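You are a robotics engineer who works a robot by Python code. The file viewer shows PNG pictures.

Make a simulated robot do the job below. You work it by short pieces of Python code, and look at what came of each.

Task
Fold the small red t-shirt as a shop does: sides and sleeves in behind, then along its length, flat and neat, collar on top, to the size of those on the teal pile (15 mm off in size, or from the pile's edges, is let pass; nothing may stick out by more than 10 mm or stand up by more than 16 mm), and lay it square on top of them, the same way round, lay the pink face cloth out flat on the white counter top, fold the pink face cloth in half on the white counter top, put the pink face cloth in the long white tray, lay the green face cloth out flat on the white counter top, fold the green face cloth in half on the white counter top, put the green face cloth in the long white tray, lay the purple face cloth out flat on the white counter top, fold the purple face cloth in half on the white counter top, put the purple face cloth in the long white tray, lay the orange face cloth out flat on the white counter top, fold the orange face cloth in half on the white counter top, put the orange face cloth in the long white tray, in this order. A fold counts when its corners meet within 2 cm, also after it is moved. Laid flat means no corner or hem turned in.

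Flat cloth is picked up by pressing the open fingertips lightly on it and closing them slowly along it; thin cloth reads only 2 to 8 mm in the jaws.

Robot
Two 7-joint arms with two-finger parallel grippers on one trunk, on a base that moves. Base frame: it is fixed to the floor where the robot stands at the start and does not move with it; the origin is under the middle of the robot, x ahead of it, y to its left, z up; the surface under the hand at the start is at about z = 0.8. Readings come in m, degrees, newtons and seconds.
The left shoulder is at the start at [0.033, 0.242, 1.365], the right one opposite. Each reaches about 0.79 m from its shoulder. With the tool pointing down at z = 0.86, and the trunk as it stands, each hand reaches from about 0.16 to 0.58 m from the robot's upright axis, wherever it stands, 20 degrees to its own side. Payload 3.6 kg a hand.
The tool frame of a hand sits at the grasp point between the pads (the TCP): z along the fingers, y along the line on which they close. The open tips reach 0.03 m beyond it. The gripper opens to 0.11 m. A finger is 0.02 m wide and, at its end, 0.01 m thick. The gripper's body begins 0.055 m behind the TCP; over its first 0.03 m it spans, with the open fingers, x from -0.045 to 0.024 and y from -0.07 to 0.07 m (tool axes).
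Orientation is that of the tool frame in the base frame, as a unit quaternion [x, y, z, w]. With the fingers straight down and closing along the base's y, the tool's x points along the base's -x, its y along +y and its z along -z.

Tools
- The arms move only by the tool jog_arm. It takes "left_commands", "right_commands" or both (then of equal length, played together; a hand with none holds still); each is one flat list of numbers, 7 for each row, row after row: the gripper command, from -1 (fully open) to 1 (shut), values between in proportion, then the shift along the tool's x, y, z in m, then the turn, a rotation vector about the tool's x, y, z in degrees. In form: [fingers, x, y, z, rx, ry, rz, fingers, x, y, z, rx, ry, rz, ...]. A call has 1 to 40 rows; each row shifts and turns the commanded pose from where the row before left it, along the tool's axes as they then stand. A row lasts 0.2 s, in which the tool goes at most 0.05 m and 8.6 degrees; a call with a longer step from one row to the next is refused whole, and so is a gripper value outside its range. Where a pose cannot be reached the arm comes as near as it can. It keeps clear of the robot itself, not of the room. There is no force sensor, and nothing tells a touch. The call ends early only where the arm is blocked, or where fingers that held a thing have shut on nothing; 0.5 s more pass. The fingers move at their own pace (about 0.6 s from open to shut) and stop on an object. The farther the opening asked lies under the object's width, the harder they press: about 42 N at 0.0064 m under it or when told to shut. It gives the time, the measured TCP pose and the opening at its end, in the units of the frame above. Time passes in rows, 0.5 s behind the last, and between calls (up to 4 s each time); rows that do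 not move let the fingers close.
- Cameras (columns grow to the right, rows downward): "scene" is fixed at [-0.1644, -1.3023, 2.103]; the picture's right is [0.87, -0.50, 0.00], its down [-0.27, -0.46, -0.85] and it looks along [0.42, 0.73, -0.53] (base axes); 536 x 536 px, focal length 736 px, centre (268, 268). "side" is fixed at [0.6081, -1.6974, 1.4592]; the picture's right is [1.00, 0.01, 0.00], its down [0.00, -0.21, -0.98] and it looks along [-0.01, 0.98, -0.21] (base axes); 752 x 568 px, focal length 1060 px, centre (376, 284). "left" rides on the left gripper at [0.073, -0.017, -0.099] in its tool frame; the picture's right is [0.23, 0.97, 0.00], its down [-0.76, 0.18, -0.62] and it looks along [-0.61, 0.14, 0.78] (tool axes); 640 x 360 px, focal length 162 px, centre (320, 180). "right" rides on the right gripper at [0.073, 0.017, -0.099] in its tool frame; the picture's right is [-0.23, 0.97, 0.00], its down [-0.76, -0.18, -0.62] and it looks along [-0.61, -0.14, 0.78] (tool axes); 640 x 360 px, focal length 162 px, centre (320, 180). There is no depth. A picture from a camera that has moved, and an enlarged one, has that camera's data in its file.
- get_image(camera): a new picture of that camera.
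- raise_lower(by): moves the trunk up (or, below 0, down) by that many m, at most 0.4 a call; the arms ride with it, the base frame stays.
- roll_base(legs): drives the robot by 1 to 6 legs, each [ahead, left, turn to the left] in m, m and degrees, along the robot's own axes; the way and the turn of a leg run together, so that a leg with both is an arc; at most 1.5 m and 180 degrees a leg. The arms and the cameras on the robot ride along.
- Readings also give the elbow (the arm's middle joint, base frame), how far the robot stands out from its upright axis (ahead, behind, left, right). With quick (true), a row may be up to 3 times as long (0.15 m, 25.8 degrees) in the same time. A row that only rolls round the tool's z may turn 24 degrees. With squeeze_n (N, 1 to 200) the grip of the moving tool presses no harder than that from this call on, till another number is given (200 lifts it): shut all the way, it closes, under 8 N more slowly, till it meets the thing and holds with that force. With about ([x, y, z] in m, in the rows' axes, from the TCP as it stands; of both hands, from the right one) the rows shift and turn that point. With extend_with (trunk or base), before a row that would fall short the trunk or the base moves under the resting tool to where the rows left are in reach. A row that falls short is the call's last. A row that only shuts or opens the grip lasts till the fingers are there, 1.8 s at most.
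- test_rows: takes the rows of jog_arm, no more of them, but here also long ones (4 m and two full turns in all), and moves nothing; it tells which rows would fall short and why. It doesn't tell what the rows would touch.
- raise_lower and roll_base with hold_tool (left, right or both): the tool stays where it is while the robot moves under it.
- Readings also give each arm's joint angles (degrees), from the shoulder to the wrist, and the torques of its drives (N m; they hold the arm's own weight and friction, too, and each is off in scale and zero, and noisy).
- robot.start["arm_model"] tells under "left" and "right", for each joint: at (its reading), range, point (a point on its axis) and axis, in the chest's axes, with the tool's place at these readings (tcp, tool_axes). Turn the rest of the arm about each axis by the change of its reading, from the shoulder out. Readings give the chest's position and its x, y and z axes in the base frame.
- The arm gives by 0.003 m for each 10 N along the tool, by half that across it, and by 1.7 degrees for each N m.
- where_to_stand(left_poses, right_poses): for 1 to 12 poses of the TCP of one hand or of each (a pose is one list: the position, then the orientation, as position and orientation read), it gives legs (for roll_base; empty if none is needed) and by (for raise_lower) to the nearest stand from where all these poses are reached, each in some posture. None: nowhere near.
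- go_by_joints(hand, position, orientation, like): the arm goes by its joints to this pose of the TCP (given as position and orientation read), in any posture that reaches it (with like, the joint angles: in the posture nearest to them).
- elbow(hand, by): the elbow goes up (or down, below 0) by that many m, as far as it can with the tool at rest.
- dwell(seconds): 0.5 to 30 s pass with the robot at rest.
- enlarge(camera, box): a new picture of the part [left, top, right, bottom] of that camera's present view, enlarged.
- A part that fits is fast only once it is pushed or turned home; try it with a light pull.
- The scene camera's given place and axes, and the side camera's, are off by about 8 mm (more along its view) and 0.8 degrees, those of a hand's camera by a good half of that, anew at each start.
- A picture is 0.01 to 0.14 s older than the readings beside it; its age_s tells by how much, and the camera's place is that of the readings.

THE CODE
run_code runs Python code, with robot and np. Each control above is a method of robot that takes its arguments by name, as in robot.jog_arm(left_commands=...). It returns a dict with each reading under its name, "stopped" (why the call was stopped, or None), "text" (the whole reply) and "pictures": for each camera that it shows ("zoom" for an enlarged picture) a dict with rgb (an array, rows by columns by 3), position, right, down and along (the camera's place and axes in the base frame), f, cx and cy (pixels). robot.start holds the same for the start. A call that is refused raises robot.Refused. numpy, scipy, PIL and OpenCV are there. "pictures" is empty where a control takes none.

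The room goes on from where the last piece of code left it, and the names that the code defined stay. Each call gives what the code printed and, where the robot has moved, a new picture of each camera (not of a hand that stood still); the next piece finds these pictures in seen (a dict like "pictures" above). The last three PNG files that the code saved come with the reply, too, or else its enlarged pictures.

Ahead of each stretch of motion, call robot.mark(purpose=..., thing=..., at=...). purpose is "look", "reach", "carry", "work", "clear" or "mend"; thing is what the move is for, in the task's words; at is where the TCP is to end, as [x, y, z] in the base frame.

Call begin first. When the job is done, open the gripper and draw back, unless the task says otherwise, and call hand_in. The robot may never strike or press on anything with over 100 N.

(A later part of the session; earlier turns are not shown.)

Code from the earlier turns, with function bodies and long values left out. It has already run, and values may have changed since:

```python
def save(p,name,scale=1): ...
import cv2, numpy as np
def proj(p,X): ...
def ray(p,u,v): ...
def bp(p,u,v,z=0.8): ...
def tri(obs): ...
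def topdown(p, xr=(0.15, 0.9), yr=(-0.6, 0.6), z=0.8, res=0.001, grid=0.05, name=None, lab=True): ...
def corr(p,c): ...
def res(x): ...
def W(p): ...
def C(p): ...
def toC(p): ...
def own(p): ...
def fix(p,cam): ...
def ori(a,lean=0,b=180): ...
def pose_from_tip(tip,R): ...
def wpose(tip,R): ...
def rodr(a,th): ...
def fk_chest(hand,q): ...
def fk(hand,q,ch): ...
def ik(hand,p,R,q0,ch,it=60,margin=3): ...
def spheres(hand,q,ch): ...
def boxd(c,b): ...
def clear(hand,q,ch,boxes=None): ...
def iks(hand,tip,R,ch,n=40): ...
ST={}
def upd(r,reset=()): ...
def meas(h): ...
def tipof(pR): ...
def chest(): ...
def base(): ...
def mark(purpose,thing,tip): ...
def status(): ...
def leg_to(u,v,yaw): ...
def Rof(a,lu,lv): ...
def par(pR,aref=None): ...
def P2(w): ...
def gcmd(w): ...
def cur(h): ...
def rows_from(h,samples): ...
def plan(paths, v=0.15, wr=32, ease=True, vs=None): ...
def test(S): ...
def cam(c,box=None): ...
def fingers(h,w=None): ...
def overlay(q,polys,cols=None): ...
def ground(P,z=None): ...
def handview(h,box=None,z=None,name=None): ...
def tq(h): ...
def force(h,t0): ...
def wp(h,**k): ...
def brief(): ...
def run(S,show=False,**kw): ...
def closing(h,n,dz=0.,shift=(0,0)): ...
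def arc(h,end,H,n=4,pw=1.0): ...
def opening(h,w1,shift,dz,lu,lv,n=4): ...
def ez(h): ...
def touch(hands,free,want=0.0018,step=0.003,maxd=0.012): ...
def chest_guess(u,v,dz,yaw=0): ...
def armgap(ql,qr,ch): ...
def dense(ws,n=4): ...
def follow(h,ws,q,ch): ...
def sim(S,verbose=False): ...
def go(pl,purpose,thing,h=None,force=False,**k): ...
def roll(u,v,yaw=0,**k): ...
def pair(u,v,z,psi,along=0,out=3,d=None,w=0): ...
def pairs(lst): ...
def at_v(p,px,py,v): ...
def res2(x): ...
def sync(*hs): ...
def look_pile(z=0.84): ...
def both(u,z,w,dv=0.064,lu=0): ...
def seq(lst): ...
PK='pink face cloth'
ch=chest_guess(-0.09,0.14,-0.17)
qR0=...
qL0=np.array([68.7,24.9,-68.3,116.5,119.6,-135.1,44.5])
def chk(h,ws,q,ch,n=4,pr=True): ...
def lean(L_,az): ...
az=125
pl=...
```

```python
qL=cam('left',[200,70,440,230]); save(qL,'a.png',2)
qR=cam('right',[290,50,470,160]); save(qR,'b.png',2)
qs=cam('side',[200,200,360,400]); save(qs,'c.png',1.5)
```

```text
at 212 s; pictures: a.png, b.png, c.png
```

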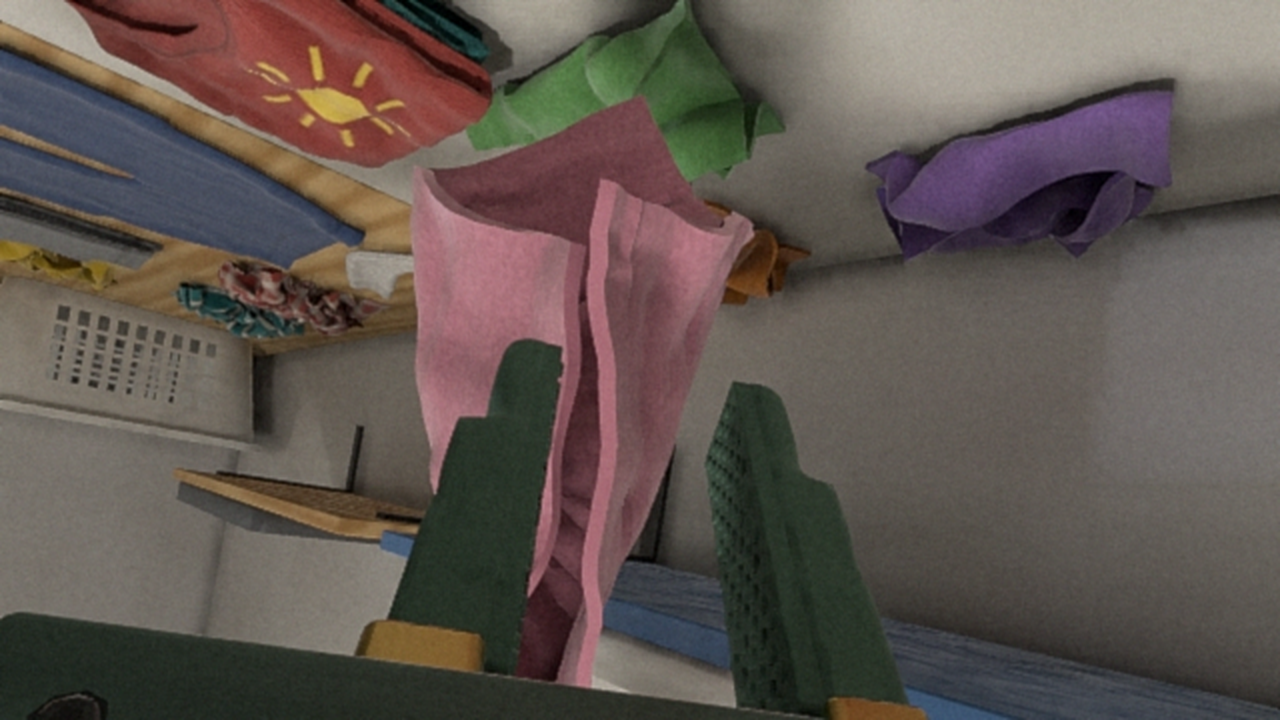

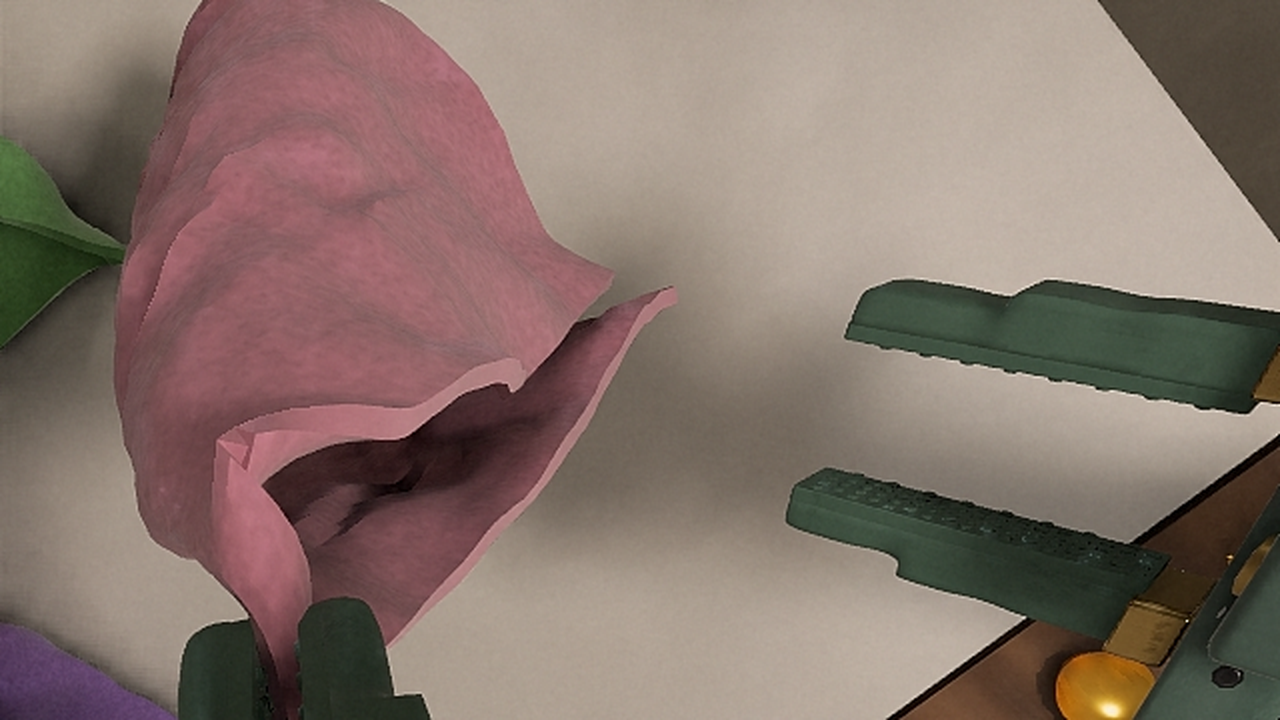

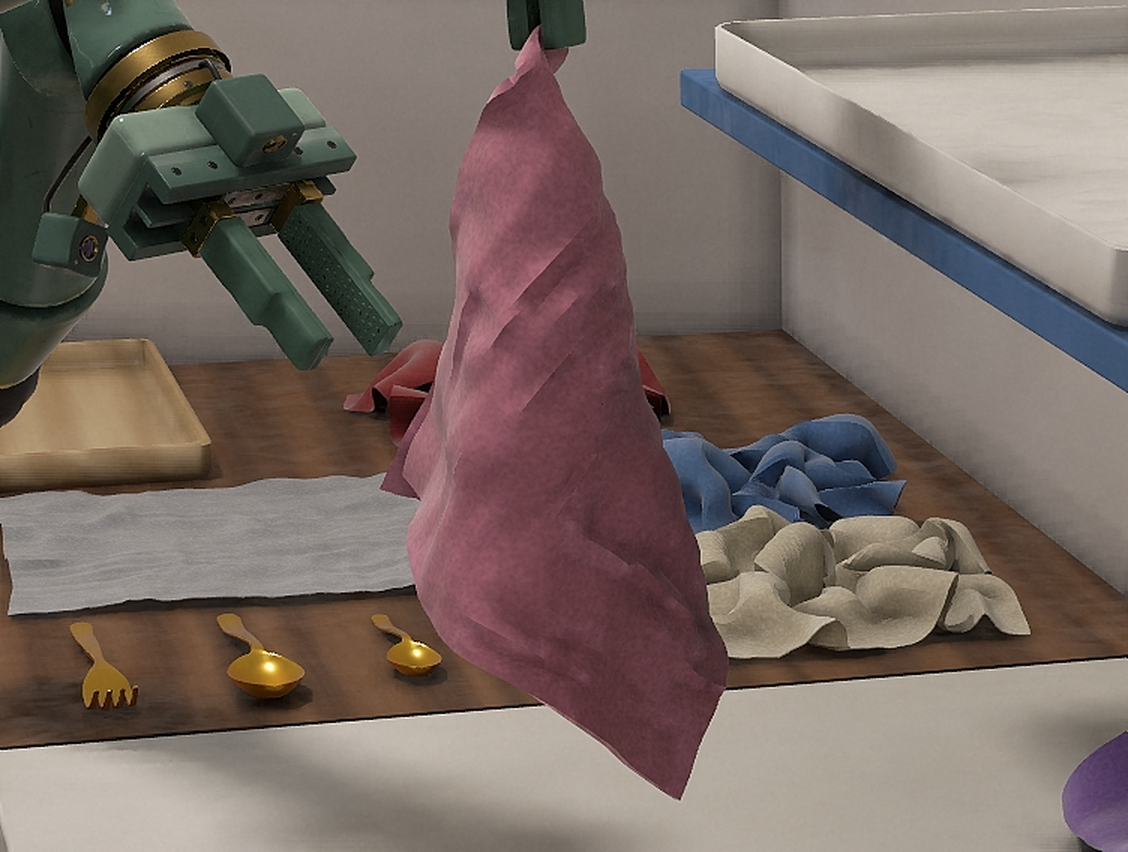

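```python
def curve3(qa,pa,sa,qb,pb,sb):
    pb=np.array(pb,float); dd=np.vstack([np.linspace(pb[i],pb[i+1],25) for i in range(len(pb)-1)])
    out=[]
    for p_ in pa:
        best=min(((sum(tri([(qa,p_[0]/sa,p_[1]/sa),(qb,x/sb,y/sb)])[1]),x,y) for x,y in dd))
        out.append((tri([(qa,p_[0]/sa,p_[1]/sa),(qb,best[1]/sb,best[2]/sb)])[0],best[0]))
    return out
P4=tri([(qL,607/2,182/2),(qR,674/2,295/2)]); print(P4, tri([(qL,607/2,182/2),(qs,383/1.5,488/1.5)]),tri([(qR,674/2,295/2),(qs,383/1.5,488/1.5)]))
P3=tri([(qL,578/2,243/2),(qR,611/2,276/2)]); print(P3)
e4L=[(607,182),(598,240),(597,310),(606,390),(607,450),(595,520),(589,580),(592,620),(578,680)]
e4R=[(674,295),(645,318),(615,360),(585,420),(530,495),(480,545),(440,597),(392,640)]
e3L=[(578,243),(571,300),(571,360),(560,430),(553,480),(547,540),(535,590)]
e3R=[(611,276),(585,310),(545,360),(517,385),(505,372),(470,385),(410,420),(330,422),(250,440)]
def loc(P_): 
    d_=np.array(P_[:2])-np.array([0.45,0.03]); c_,s_=np.cos(np.radians(az)),np.sin(np.radians(az))
    return np.round([d_[0]*c_+d_[1]*s_, -d_[0]*s_+d_[1]*c_, P_[2]],4)
print('P4 edge (radial, lateral(+ = toward robot/right), z)')
for P_,e_ in curve3(qL,e4L,2,qR,e4R,2): print(P_,loc(P_),round(e_,4))
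print('P3 edge')
for P_,e_ in curve3(qL,e3L,2,qR,e3R,2): print(P_,loc(P_),round(e_,4))
print('left tip',loc(tipof(*meas('left')) if False else cur('left')[:3]))
print('finger check',tri([(qL,545/2,347/2),(qR,848/2,335/2)]),tri([(qL,735/2,385/2),(qR,800/2,480/2)]))
```

```text
(array([0.3865, 0.0978, 0.994 ]), [np.float64(0.0016), np.float64(0.0016)]) (array([0.386 , 0.0993, 0.9934]), [np.float64(0.0018), np.float64(0.0018)]) (array([0.3848, 0.0974, 0.9925]), [np.float64(0.0003), np.float64(0.0003)])
(array([0.3936, 0.0789, 1.0025]), [np.float64(0.0022), np.float64(0.0022)])
P4 edge (radial, lateral(+ = toward robot/right), z)
[0.3894 0.0964 0.993 ] [0.0891 0.0116 0.993 ] 0.0
[0.3933 0.0917 1.005 ] [0.083  0.0111 1.005 ] 0.0002
[0.3995 0.0878 1.0204] [0.0764 0.0082 1.0204] 0.0
[0.4094 0.0848 1.0389] [0.0682 0.0018 1.0389] 0.0
[0.4155 0.0823 1.0542] [ 0.0626 -0.0017  1.0542] 0.0
[0.4203 0.0767 1.0739] [ 0.0553 -0.0024  1.0739] 0.0
[0.426  0.0718 1.0916] [ 0.048  -0.0043  1.0916] 0.0002
[0.4332 0.0677 1.104 ] [ 0.0406 -0.0079  1.104 ] 0.0
[0.4381 0.0606 1.1245] [ 0.0319 -0.0078  1.1245] 0.0002
P3 edge
[0.3969 0.0781 1.002 ] [0.0699 0.0159 1.002 ] 0.0002
[0.4003 0.0747 1.016 ] [0.0651 0.0151 1.016 ] 0.0002
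[0.4063 0.0711 1.0308] [0.0587 0.0123 1.0308] 0.0
[0.4103 0.0661 1.05  ] [0.0523 0.0118 1.05  ] 0.0
[0.414  0.0618 1.0643] [0.0467 0.0112 1.0643] 0.0
[0.4275 0.046  1.0829] [0.026  0.0093 1.0829] 0.0002
[0.4307 0.0397 1.1   ] [0.019  0.0103 1.1   ] 0.0
left tip [0.1199 0.0003 1.05  ]
finger check (array([0.3661, 0.1194, 1.0425]), [np.float64(0.001), np.float64(0.001)]) (array([0.3955, 0.1407, 1.0421]), [np.float64(0.001), np.float64(0.001)])
at 212 s; pictures: none, as the robot has not moved
```

```python
def airgrip(H1,az_,L_,stages,a=None):
    ca,sa=np.cos(np.radians(az_)),np.sin(np.radians(az_))
    ax=np.array([-ca*np.sin(np.radians(L_)),-sa*np.sin(np.radians(L_)),-np.cos(np.radians(L_))]); n_=np.array([-sa,ca,0])
    return [[*(np.array(H1)+dp*ax+c_*n_),az_ if a is None else a,*lean(L_,az_),w_] for dp,c_,w_ in stages]
H1=np.array([0.3925,0.0912,1.007])
st=[(-0.014,0.012-0.014,0.028),(0.006,0.008-0.013,0.026),(0.009,-0.008-0.012,0.024),(0.021,-0.009-0.010,0.020)]
ws=airgrip(H1,141,60,st)
for w_ in ws: print(np.round(w_,4),loc(w_))
S=plan({'left':ws},vs=[0.10,0.06,0.05,0.05]); sim(S); test(S)
```

```text
[  0.3843   0.1004   1.014  141.     -46.6288  37.7592   0.028 ] [0.0953 0.0134 1.014 ]
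[  0.3997   0.0918   1.004  141.     -46.6288  37.7592   0.026 ] [0.0795 0.0058 1.004 ]
[  0.4111   0.1018   1.0025 141.     -46.6288  37.7592   0.024 ] [ 0.0811 -0.0094  1.0025]
[  0.4186   0.0945   0.9965 141.     -46.6288  37.7592   0.02  ] [ 0.0709 -0.0113  0.9965]
 sim left 10 rows; end q [ 39.  15. -50. 127.  40. -91.  54.] min clr 0.164@9 max err 0.0000@0
 gap 0.153@0
 test: every row is in reach
at 212 s; pictures: scene, side
```

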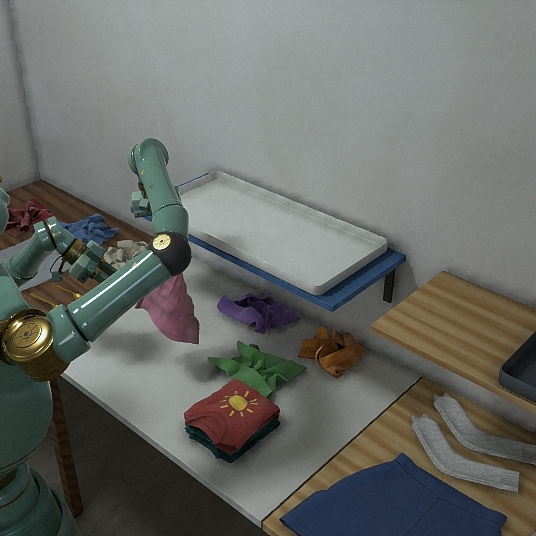

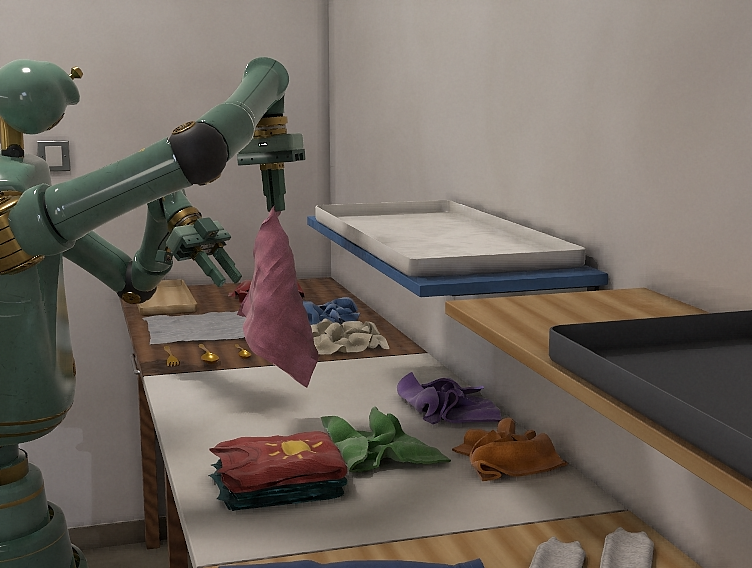

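```python
mark('reach',PK,ws[-1][:3]); r=run(S)
qL=cam('left',[230,80,410,200]); save(qL,'a.png',1.5)
qR=cam('right',[310,50,450,150]); save(qR,'b.png',1.5)
qs=cam('side',[200,250,320,370]); save(qs,'c.png',1)
```

```text
t 214.6 | l tip [0.4195 0.0941 0.9965] err [ 0.9 -0.4 -0. ] w 0.0216 F [ 9.7 -0.5 -0.6] | r tip [0.4499 0.0291 1.1897] err [-0.1 -0.9 -0.3] w 0.0043 F [-7.7 -1.2  0.4]
at 215 s; pictures: scene, left, side, a.png, b.png, c.png
```

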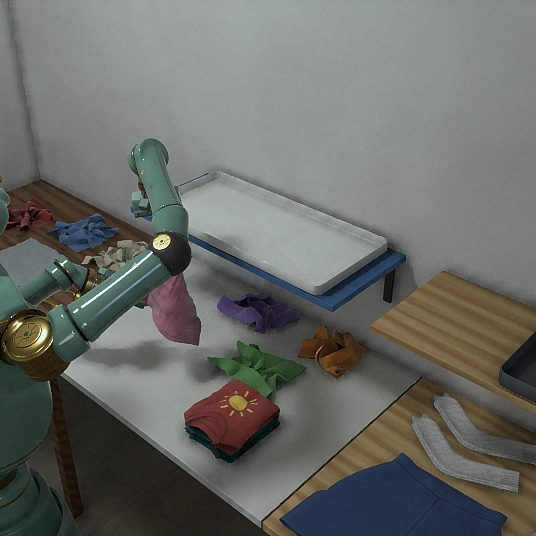

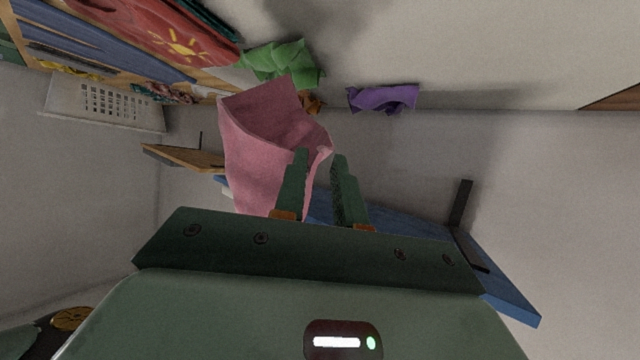

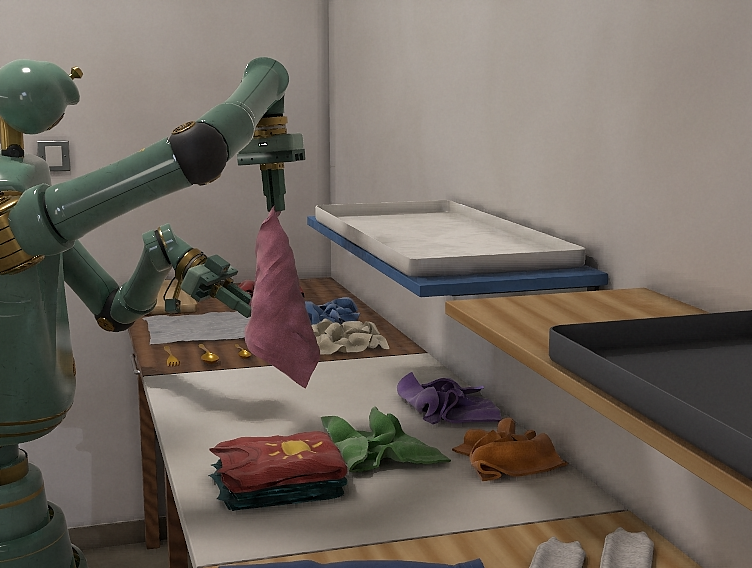

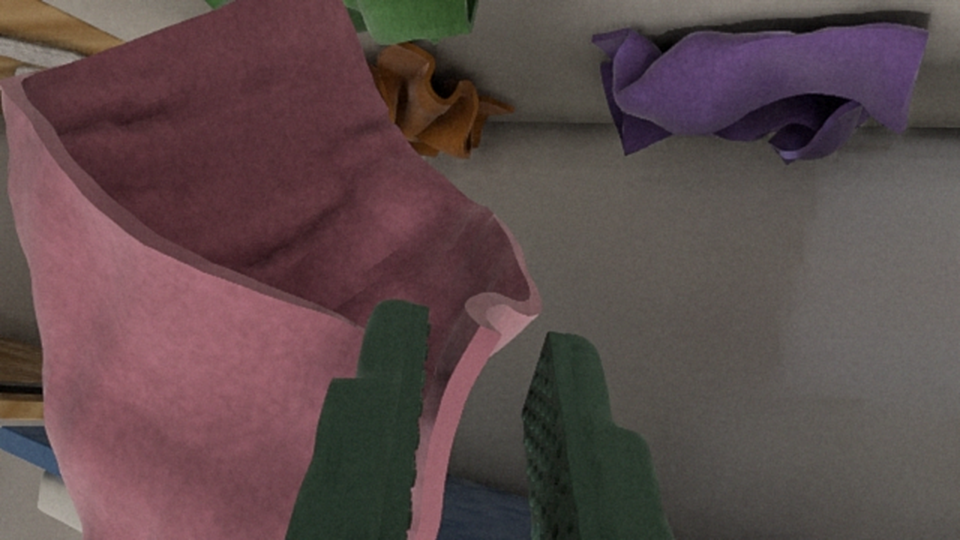

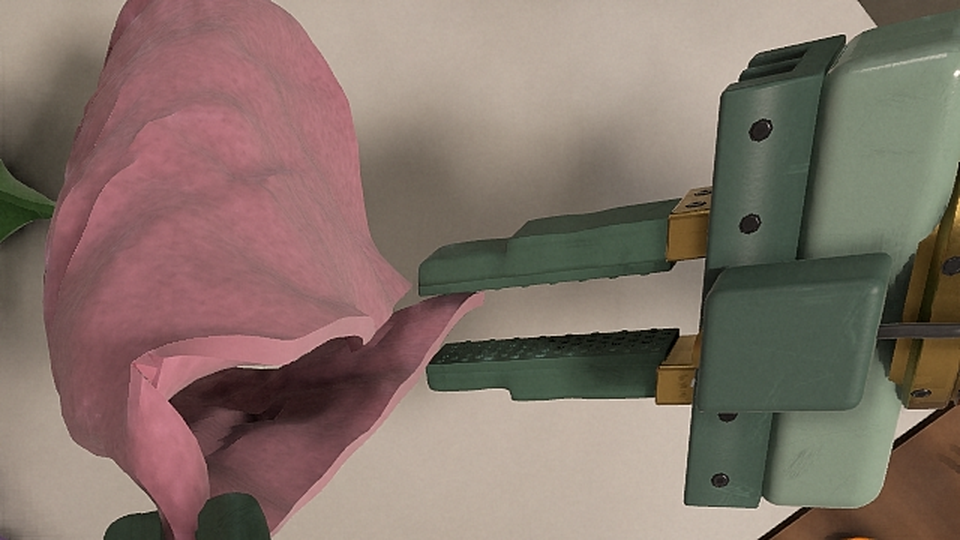

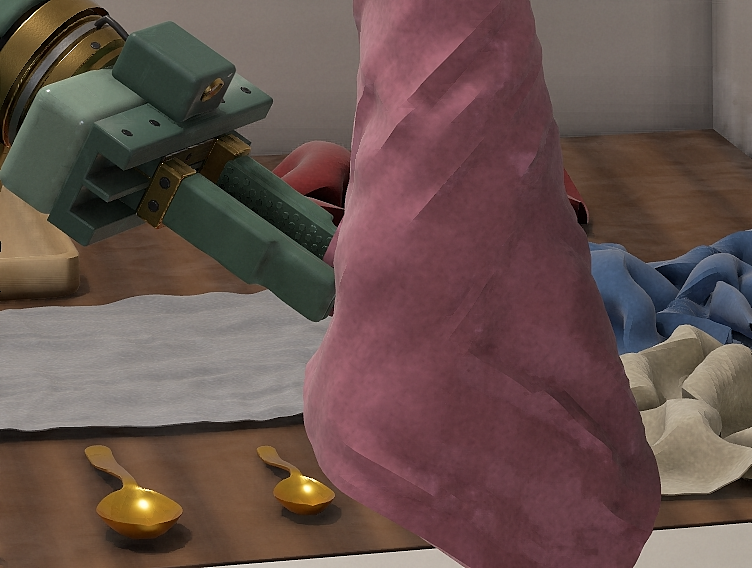

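```python
def intool(h,P_):
    w_=cur(h); R_=Rof(w_[3],w_[4],w_[5]); 
    R_=R_.as_matrix() if hasattr(R_,'as_matrix') else R_
    return np.round(R_.T@(np.array(P_)-np.array(w_[:3])),4)
X=tri([(qL,490/1.5,335/1.5),(qR,482/1.5,299/1.5)]); print(X,intool('left',X[0]))
for P_,e_ in curve3(qL,[(490,335),(465,380),(445,430),(432,490),(425,538)],1.5,qR,[(482,299),(455,320),(430,350),(405,385),(365,435),(320,485)],1.5): print(P_,intool('left',P_),e_)
X=tri([(qL,428/1.5,306/1.5),(qR,420/1.5,293/1.5)]); print('finger',X,intool('left',X[0]))
```

```text
(array([0.403 , 0.1059, 0.9915]), [np.float64(0.0018), np.float64(0.0018)]) [ 0.014  -0.001  -0.0142]
[0.4127 0.102  0.9918] [ 0.0087  0.0021 -0.0057] 0.0
[0.4119 0.099  1.0009] [ 0.0002 -0.0007 -0.0091] 0.0002
[0.413  0.0958 1.0112] [-0.0101 -0.0025 -0.0118] 0.0
[0.4187 0.0917 1.0247] [-0.0253 -0.0022 -0.0125] 0.0002
[0.4241 0.0885 1.0366] [-0.0388 -0.0012 -0.0131] 0.0002
finger (array([0.4134, 0.0866, 0.9884]), [np.float64(0.0003), np.float64(0.0003)]) [ 0.0065 -0.0094  0.0048]
at 215 s; pictures: none, as the robot has not moved
```

```python
def tmove(h,d,w):
    w_=cur(h); R_=Rof(w_[3],w_[4],w_[5]); R_=R_.as_matrix() if hasattr(R_,'as_matrix') else R_
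    o=np.array(w_,float); o[:3]+=R_@np.array(d); o[6]=w; return o
ws=[tmove('left',[0.003,0,0.007],0.016),tmove('left',[0.003,-0.001,0.008],0)]
S=plan({'left':ws},v=0.04); mark('reach',PK,ws[-1][:3]); r=run(S,squeeze_n=20)
r=robot.jog_arm(left_commands=[1,0,0,0,0,0,0]) if ST['left_width']>0.008 else r
upd(r); brief()
qL=cam('left',[230,80,410,200]); save(qL,'a.png',1.5)
qR=cam('right',[310,50,450,150]); save(qR,'b.png',1.5)
```

```text
t 216.0 | l tip [0.4226 0.0905 0.9899] err [0.4 0.2 0. ] w 0.0032 F [ 8.6  0.8 -0.8] | r tip [0.4499 0.0291 1.1897] err [-0.1 -0.9 -0.3] w 0.0043 F [-8.  -0.7  0.8]
t 216.0 | l tip [0.4226 0.0905 0.9899] err [0.4 0.2 0. ] w 0.0032 F [ 8.6  0.8 -0.8] | r tip [0.4499 0.0291 1.1897] err [-0.1 -0.9 -0.3] w 0.0043 F [-8.  -0.7  0.8]
at 216 s; pictures: scene, left, side, a.png, b.png
```

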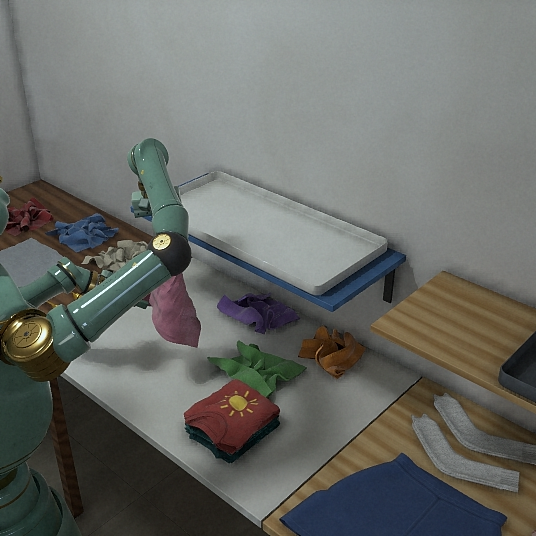

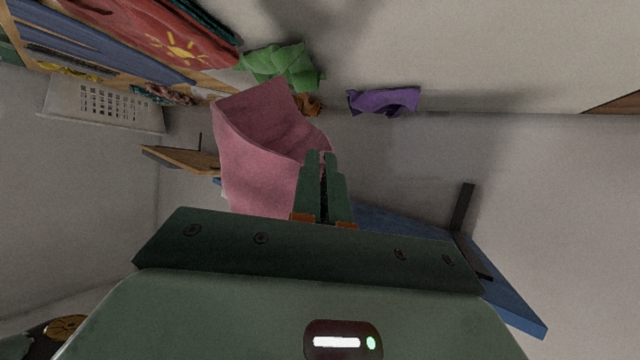

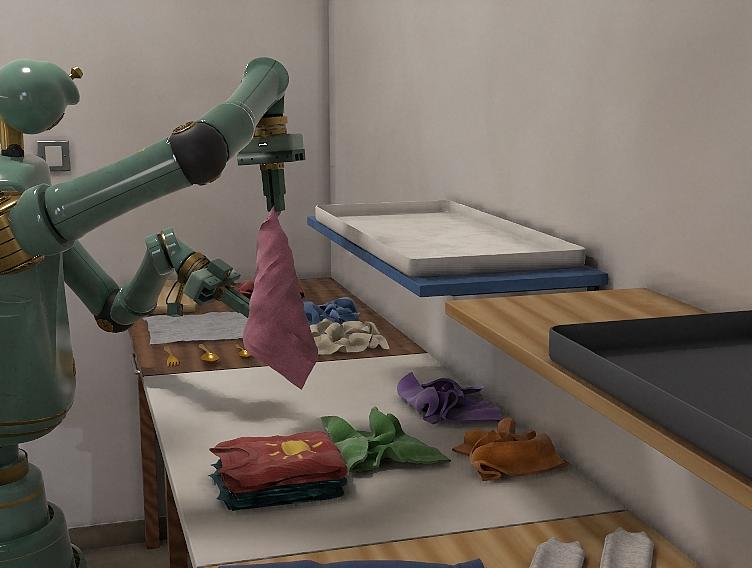

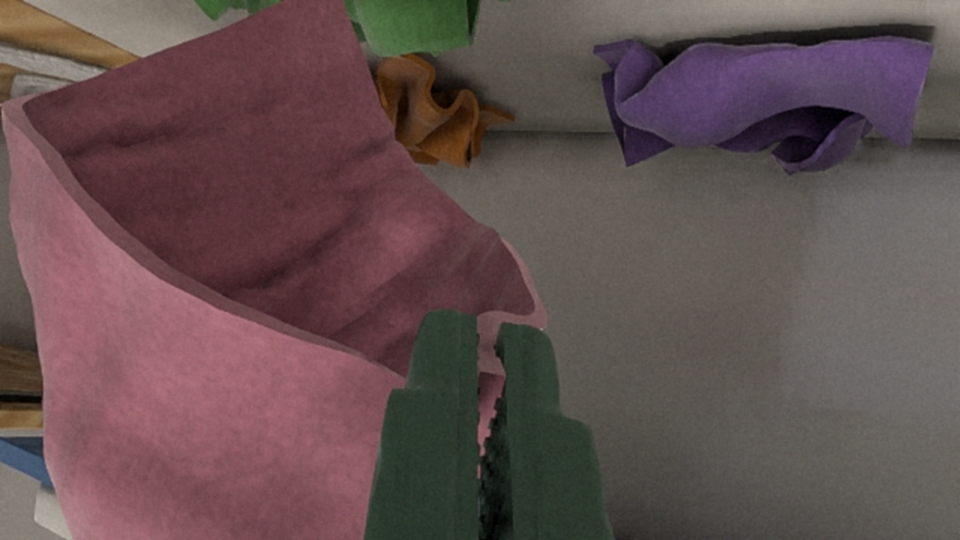

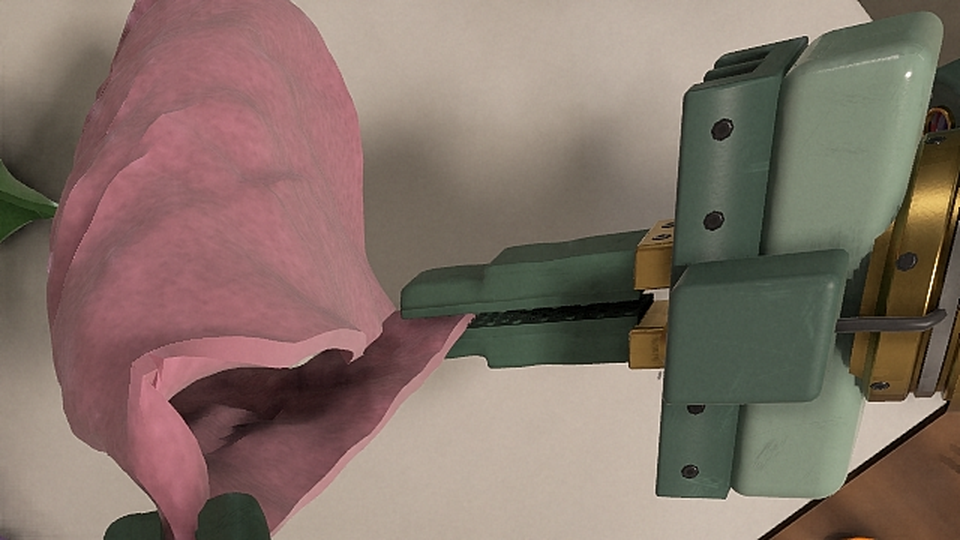

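```python
def spread(M1,e1,dist,oriL,oriR,n=4,zb=0.0):
    l0,r0=np.array(cur('left')),np.array(cur('right'))
    M0=(l0[:3]+r0[:3])/2; e0=l0[:3]-r0[:3]; d0=np.linalg.norm(e0); e0/=d0; e1=np.array(e1,float); e1/=np.linalg.norm(e1)
    om=np.arccos(np.clip(e0@e1,-1,1)); L_,R_=[],[]
    for i in range(1,n+1):
        t=i/n; e=(np.sin((1-t)*om)*e0+np.sin(t*om)*e1)/np.sin(om) if om>1e-3 else e1
        M=M0+(np.array(M1)-M0)*t+np.array([0,0,zb*np.sin(np.pi*t)]); d_=d0+(dist-d0)*t-0.006*np.sin(np.pi*t)
        L_.append([*(M+e*d_/2),*(l0[3:6]+(np.array(oriL)-l0[3:6])*t),0]); R_.append([*(M-e*d_/2),*(r0[3:6]+(np.array(oriR)-r0[3:6])*t),0])
    return {'left':L_,'right':R_}
pl=spread([0.295,0.14,1.075],[0,1,0],0.207,[90,0,8],[-98,0,-35])
S=plan(pl,v=0.15,wr=32); sim(S); test(S)
```

```text
sim left 14 rows; end q [  89.   34.  -59.  127.  151. -137.   54.] min clr 0.163@0 max err 0.0000@0
 sim right 14 rows; end q [  69.   48.  -43.  133. -113.  105.  145.] min clr 0.131@0 max err 0.0000@0
 gap 0.161@5
 test: every row is in reach
at 217 s; pictures: scene, side
```

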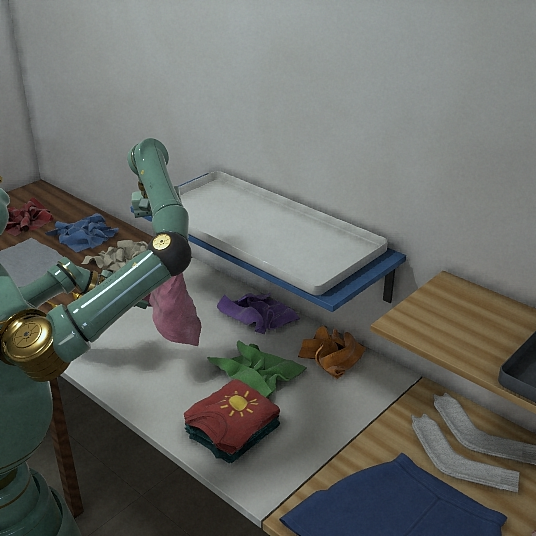

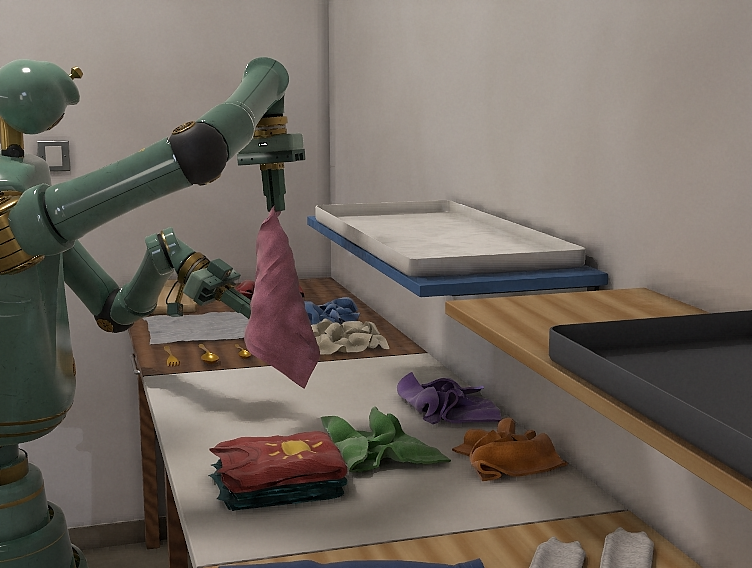

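```python
mark('work',PK,pl['left'][-1][:3]); r=run(S)
qc=cam('scene',[40,220,240,420]); save(qc,'a.png',1.5)
qs=cam('side',[80,220,320,420]); save(qs,'b.png',1.3)
```

```text
t 220.6 | l tip [0.2947 0.243  1.0751] err [-0.3 -0.5  0.1] w 0.0032 F [-6.3 -0.   2. ] | r tip [0.2945 0.0369 1.0747] err [-0.5  0.4 -0.3] w 0.0043 F [-5.1  1.6 12.7]
at 221 s; pictures: scene, right, left, side, a.png, b.png
```

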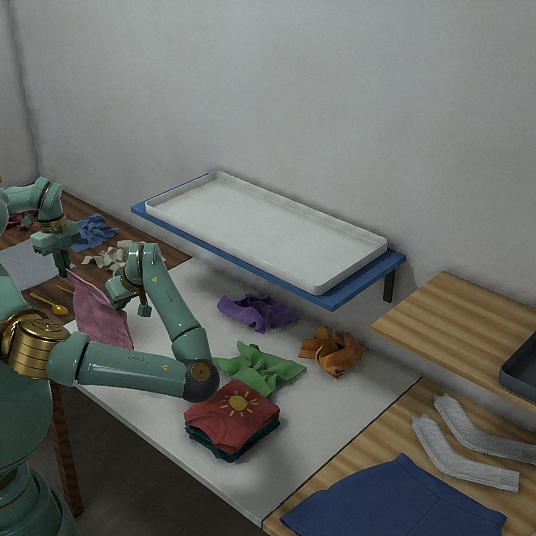

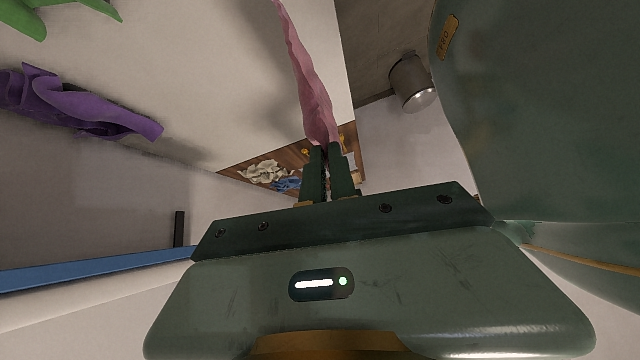

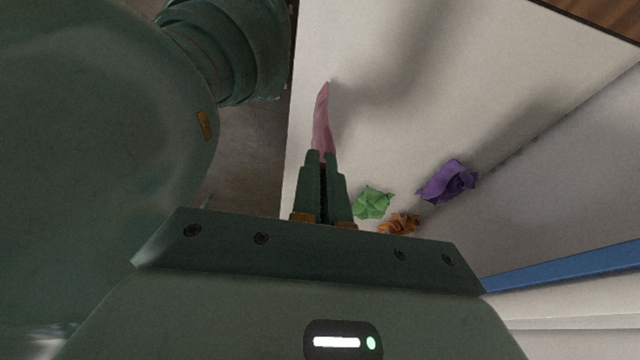

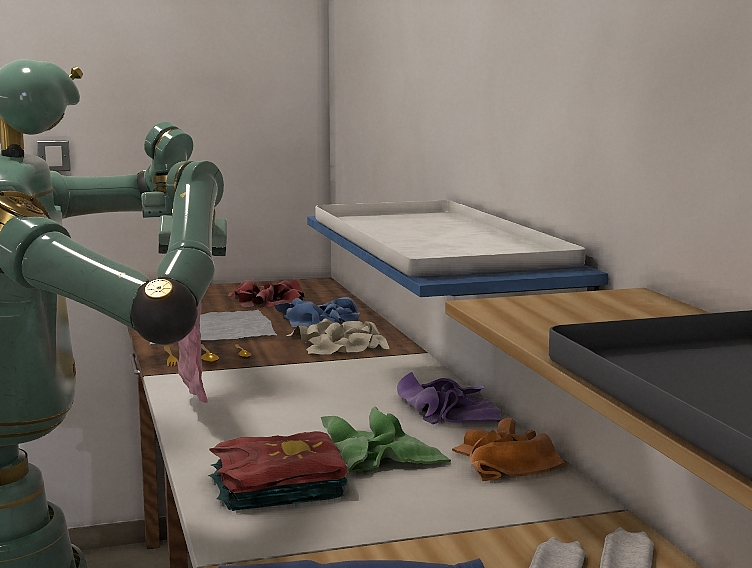

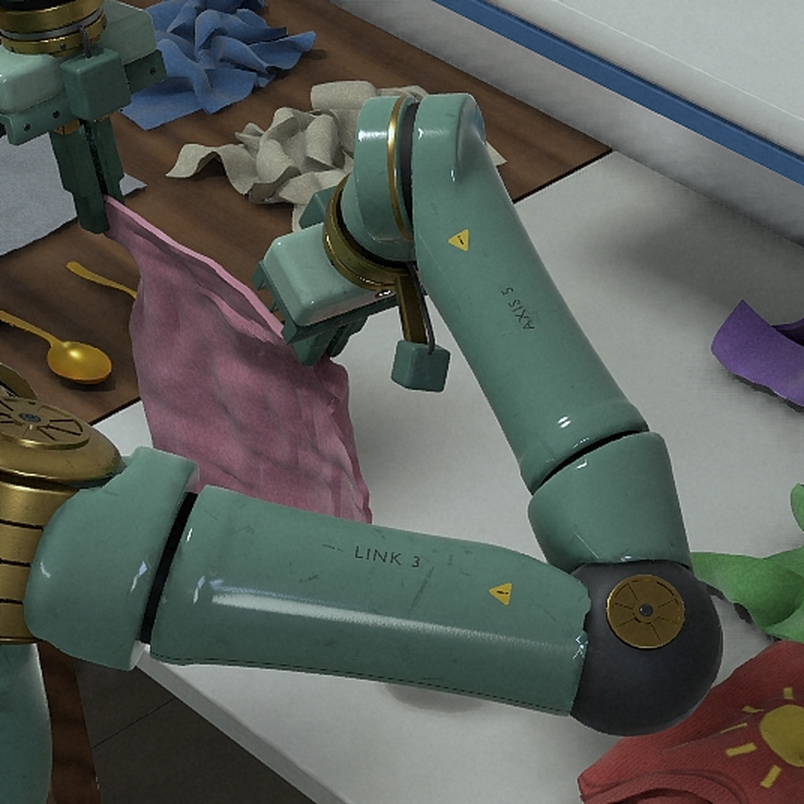

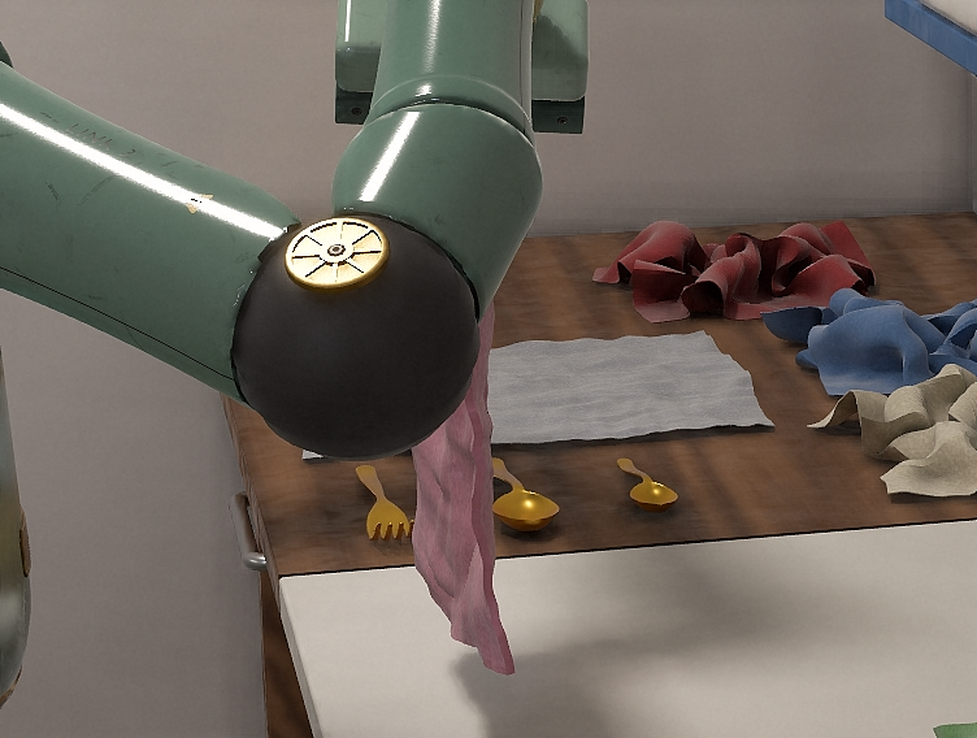

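```python
print(at_v(qs,513/1.3,672/1.3,0.03), C(np.array(ST['right_elbow'])),C(np.array(ST['left_elbow'])))
LOW={'pile':([0.28,-0.335,0.7],[0.485,-0.155,0.865]),'green':([0.49,-0.26,0.7],[0.68,-0.03,0.85])}
def lowchk(pl,boxes=None):
    ch_=chest()
    for h in pl:
        ws_=[list(cur(h))]+[list(w) for w in pl[h]]
        Q_,E_=follow(h,dense(ws_,3),np.array(ST[h+'_joint angles']),ch_)
        print(h,'low clr',np.round([np.min(clear(h,q_,ch_,boxes or LOW)) for q_ in Q_],3).tolist())
prof=[(0.303,1.046),(0.345,1.026),(0.398,0.975),(0.465,0.897),(0.522,0.838),(0.553,0.807)]
L_,R_=[],[]
for i,(u_,z_) in enumerate(prof):
    t=(i+1)/len(prof); aR=-98-30*t
    L_.append([u_,0.2435,z_,90,-8*t,8,0]); R_.append([u_,0.0365,z_+0.004*t,aR,*lean(35,aR+8*(1-t)),0])
pl={'left':L_,'right':R_}
S=plan(pl,v=0.14,wr=32); sim(S); lowchk(pl); print(spheres('right',np.array(ST['right_joint angles']),chest())[:3])
```

```text
[0.3136 0.03   0.8514] [ 0.215  -0.3263  1.108 ] [0.2775 0.5382 1.175 ]
 sim left 16 rows; end q [  57.    7.  -39.   59.   69. -105.  -28.] min clr 0.038@13 max err 0.0000@0
 sim right 16 rows; end q [  54.   25.  -54.   76. -139.   68.  143.] min clr 0.090@12 max err 0.0000@0
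 gap 0.153@15
Traceback (most recent call last):
  File "code101", line 15, in <module>
    S=plan(pl,v=0.14,wr=32); sim(S); lowchk(pl); print(spheres('right',np.array(ST['right_joint angles']),chest())[:3])
                                     ~~~~~~^^^^
  File "code101", line 8, in lowchk
    print(h,'low clr',np.round([np.min(clear(h,q_,ch_,boxes or LOW)) for q_ in Q_],3).tolist())
                                       ~~~~~^^^^^^^^^^^^^^^^^^^^^^^
  File "code10", line 47, in clear
    return min(boxd(c,BOX[b])-r for c,r in S for b in (boxes or BOX))
  File "code10", line 47, in <genexpr>
    return min(boxd(c,BOX[b])-r for c,r in S for b in (boxes or BOX))
                      ~~~^^^
KeyError: 'pile'
at 221 s; pictures: none, as the robot has not moved
```

```python
print(at_v(qs,452/1.3,637/1.3,0.255))
def lowchk(pl,boxes=None):
    ch_=chest(); boxes=boxes or LOW
    for h in pl:
        ws_=[list(cur(h))]+[list(w) for w in pl[h]]
        Q_,E_=follow(h,dense(ws_,3),np.array(ST[h+'_joint angles']),ch_)
        print(h,'low clr',{b:round(float(min(boxd(c,boxes[b])-r_ for q_ in Q_ for c,r_ in spheres(h,q_,ch_))),3) for b in boxes})
prof=[(0.303,1.034),(0.345,1.014),(0.398,0.966),(0.463,0.893),(0.520,0.836),(0.550,0.807)]
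L_,R_=[],[]
for i,(u_,z_) in enumerate(prof):
    t=(i+1)/len(prof); aR=-98-30*t
    L_.append([u_,0.2435,z_,90,-8*t,8,0]); R_.append([u_,0.0365,z_+0.004*t,aR,*lean(35,aR+8*(1-t)),0])
pl={'left':L_,'right':R_}
S=plan(pl,v=0.14,wr=32); sim(S); lowchk(pl)
```

```text
[0.3094 0.255  0.8   ]
 sim left 16 rows; end q [  57.    7.  -39.   60.   70. -106.  -28.] min clr 0.040@13 max err 0.0000@0
 sim right 16 rows; end q [  54.   26.  -54.   77. -140.   68.  144.] min clr 0.093@12 max err 0.0000@0
 gap 0.153@15
left low clr {'pile': 0.369, 'green': 0.248}
right low clr {'pile': 0.057, 'green': 0.02}
at 221 s; pictures: none, as the robot has not moved
```

```python
test(S); mark('work',PK,pl['left'][-1][:3]); r=run(S)
qc=cam('scene',[60,240,260,420]); save(qc,'a.png',1.5)
qs=cam('side',[160,320,380,440]); save(qs,'b.png',1.3)
```

```text
test: every row is in reach
t 226.3 | l tip [0.5494 0.2438 0.8066] err [-0.6  0.3 -0.4] w 0.0032 F [  5.7  -3.  -10.2] | r tip [0.5494 0.0367 0.813 ] err [-0.6  0.2  2. ] w 0.0047 F [6.6 3.5 2.2]
at 226 s; pictures: scene, right, left, side, a.png, b.png
```

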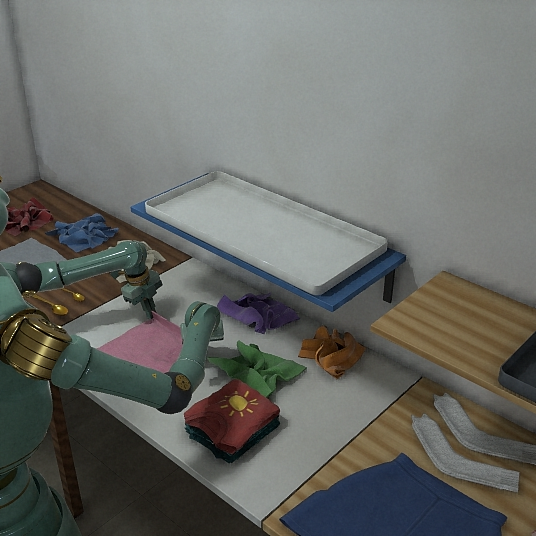

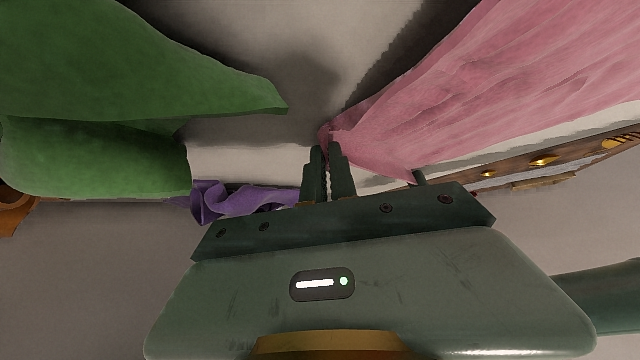

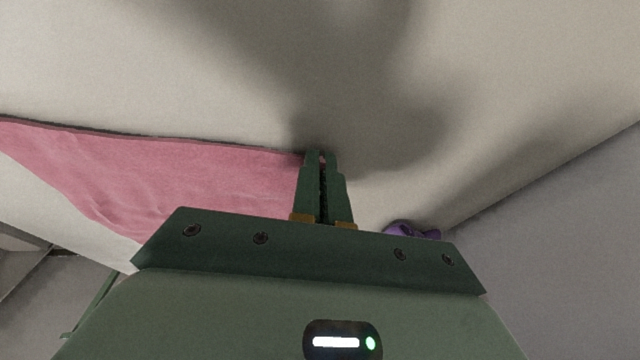

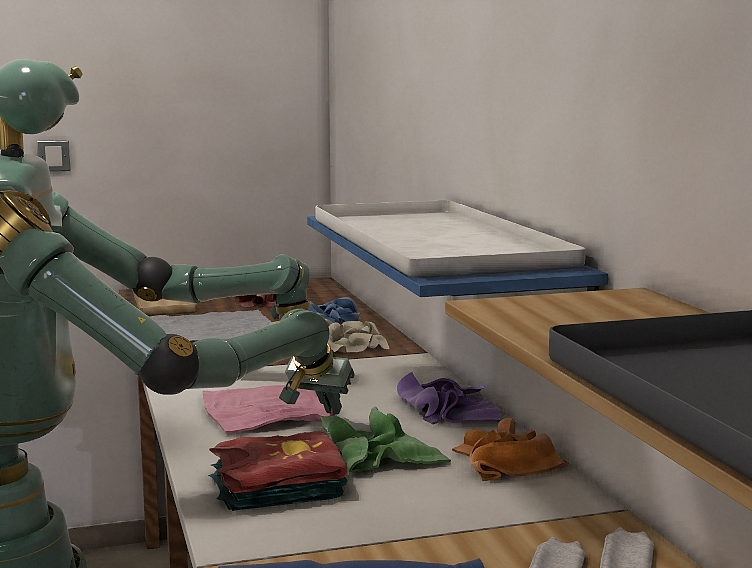

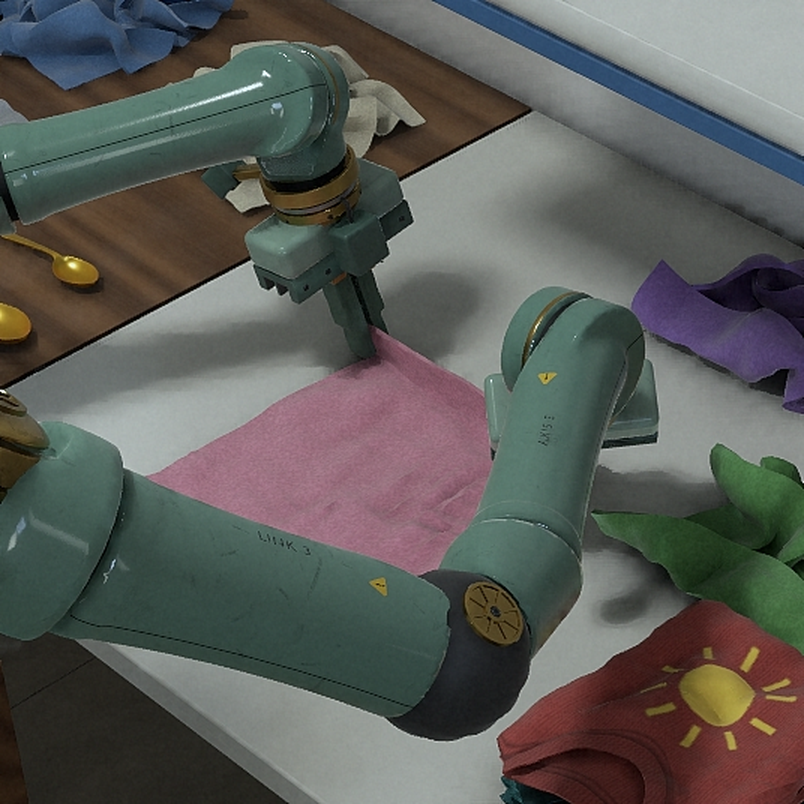

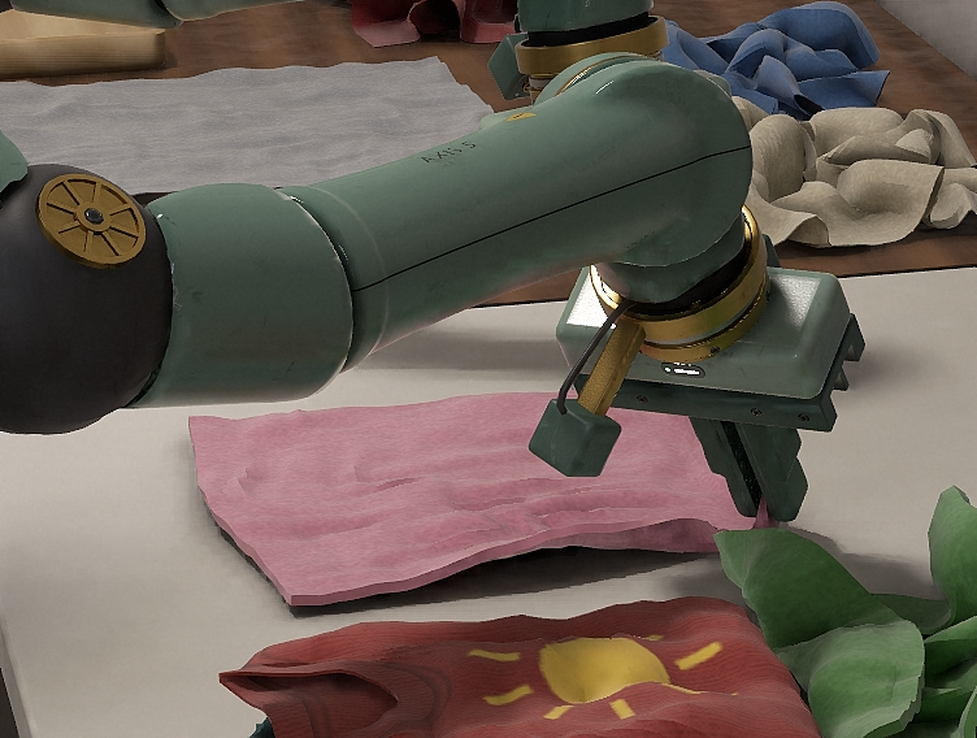

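```python
qR=cam('right',[270,70,450,200]); save(qR,'a.png',1.5)
qL=cam('left',[230,100,390,210]); save(qL,'b.png',1.5)
```

```text
at 226 s; pictures: a.png, b.png
```

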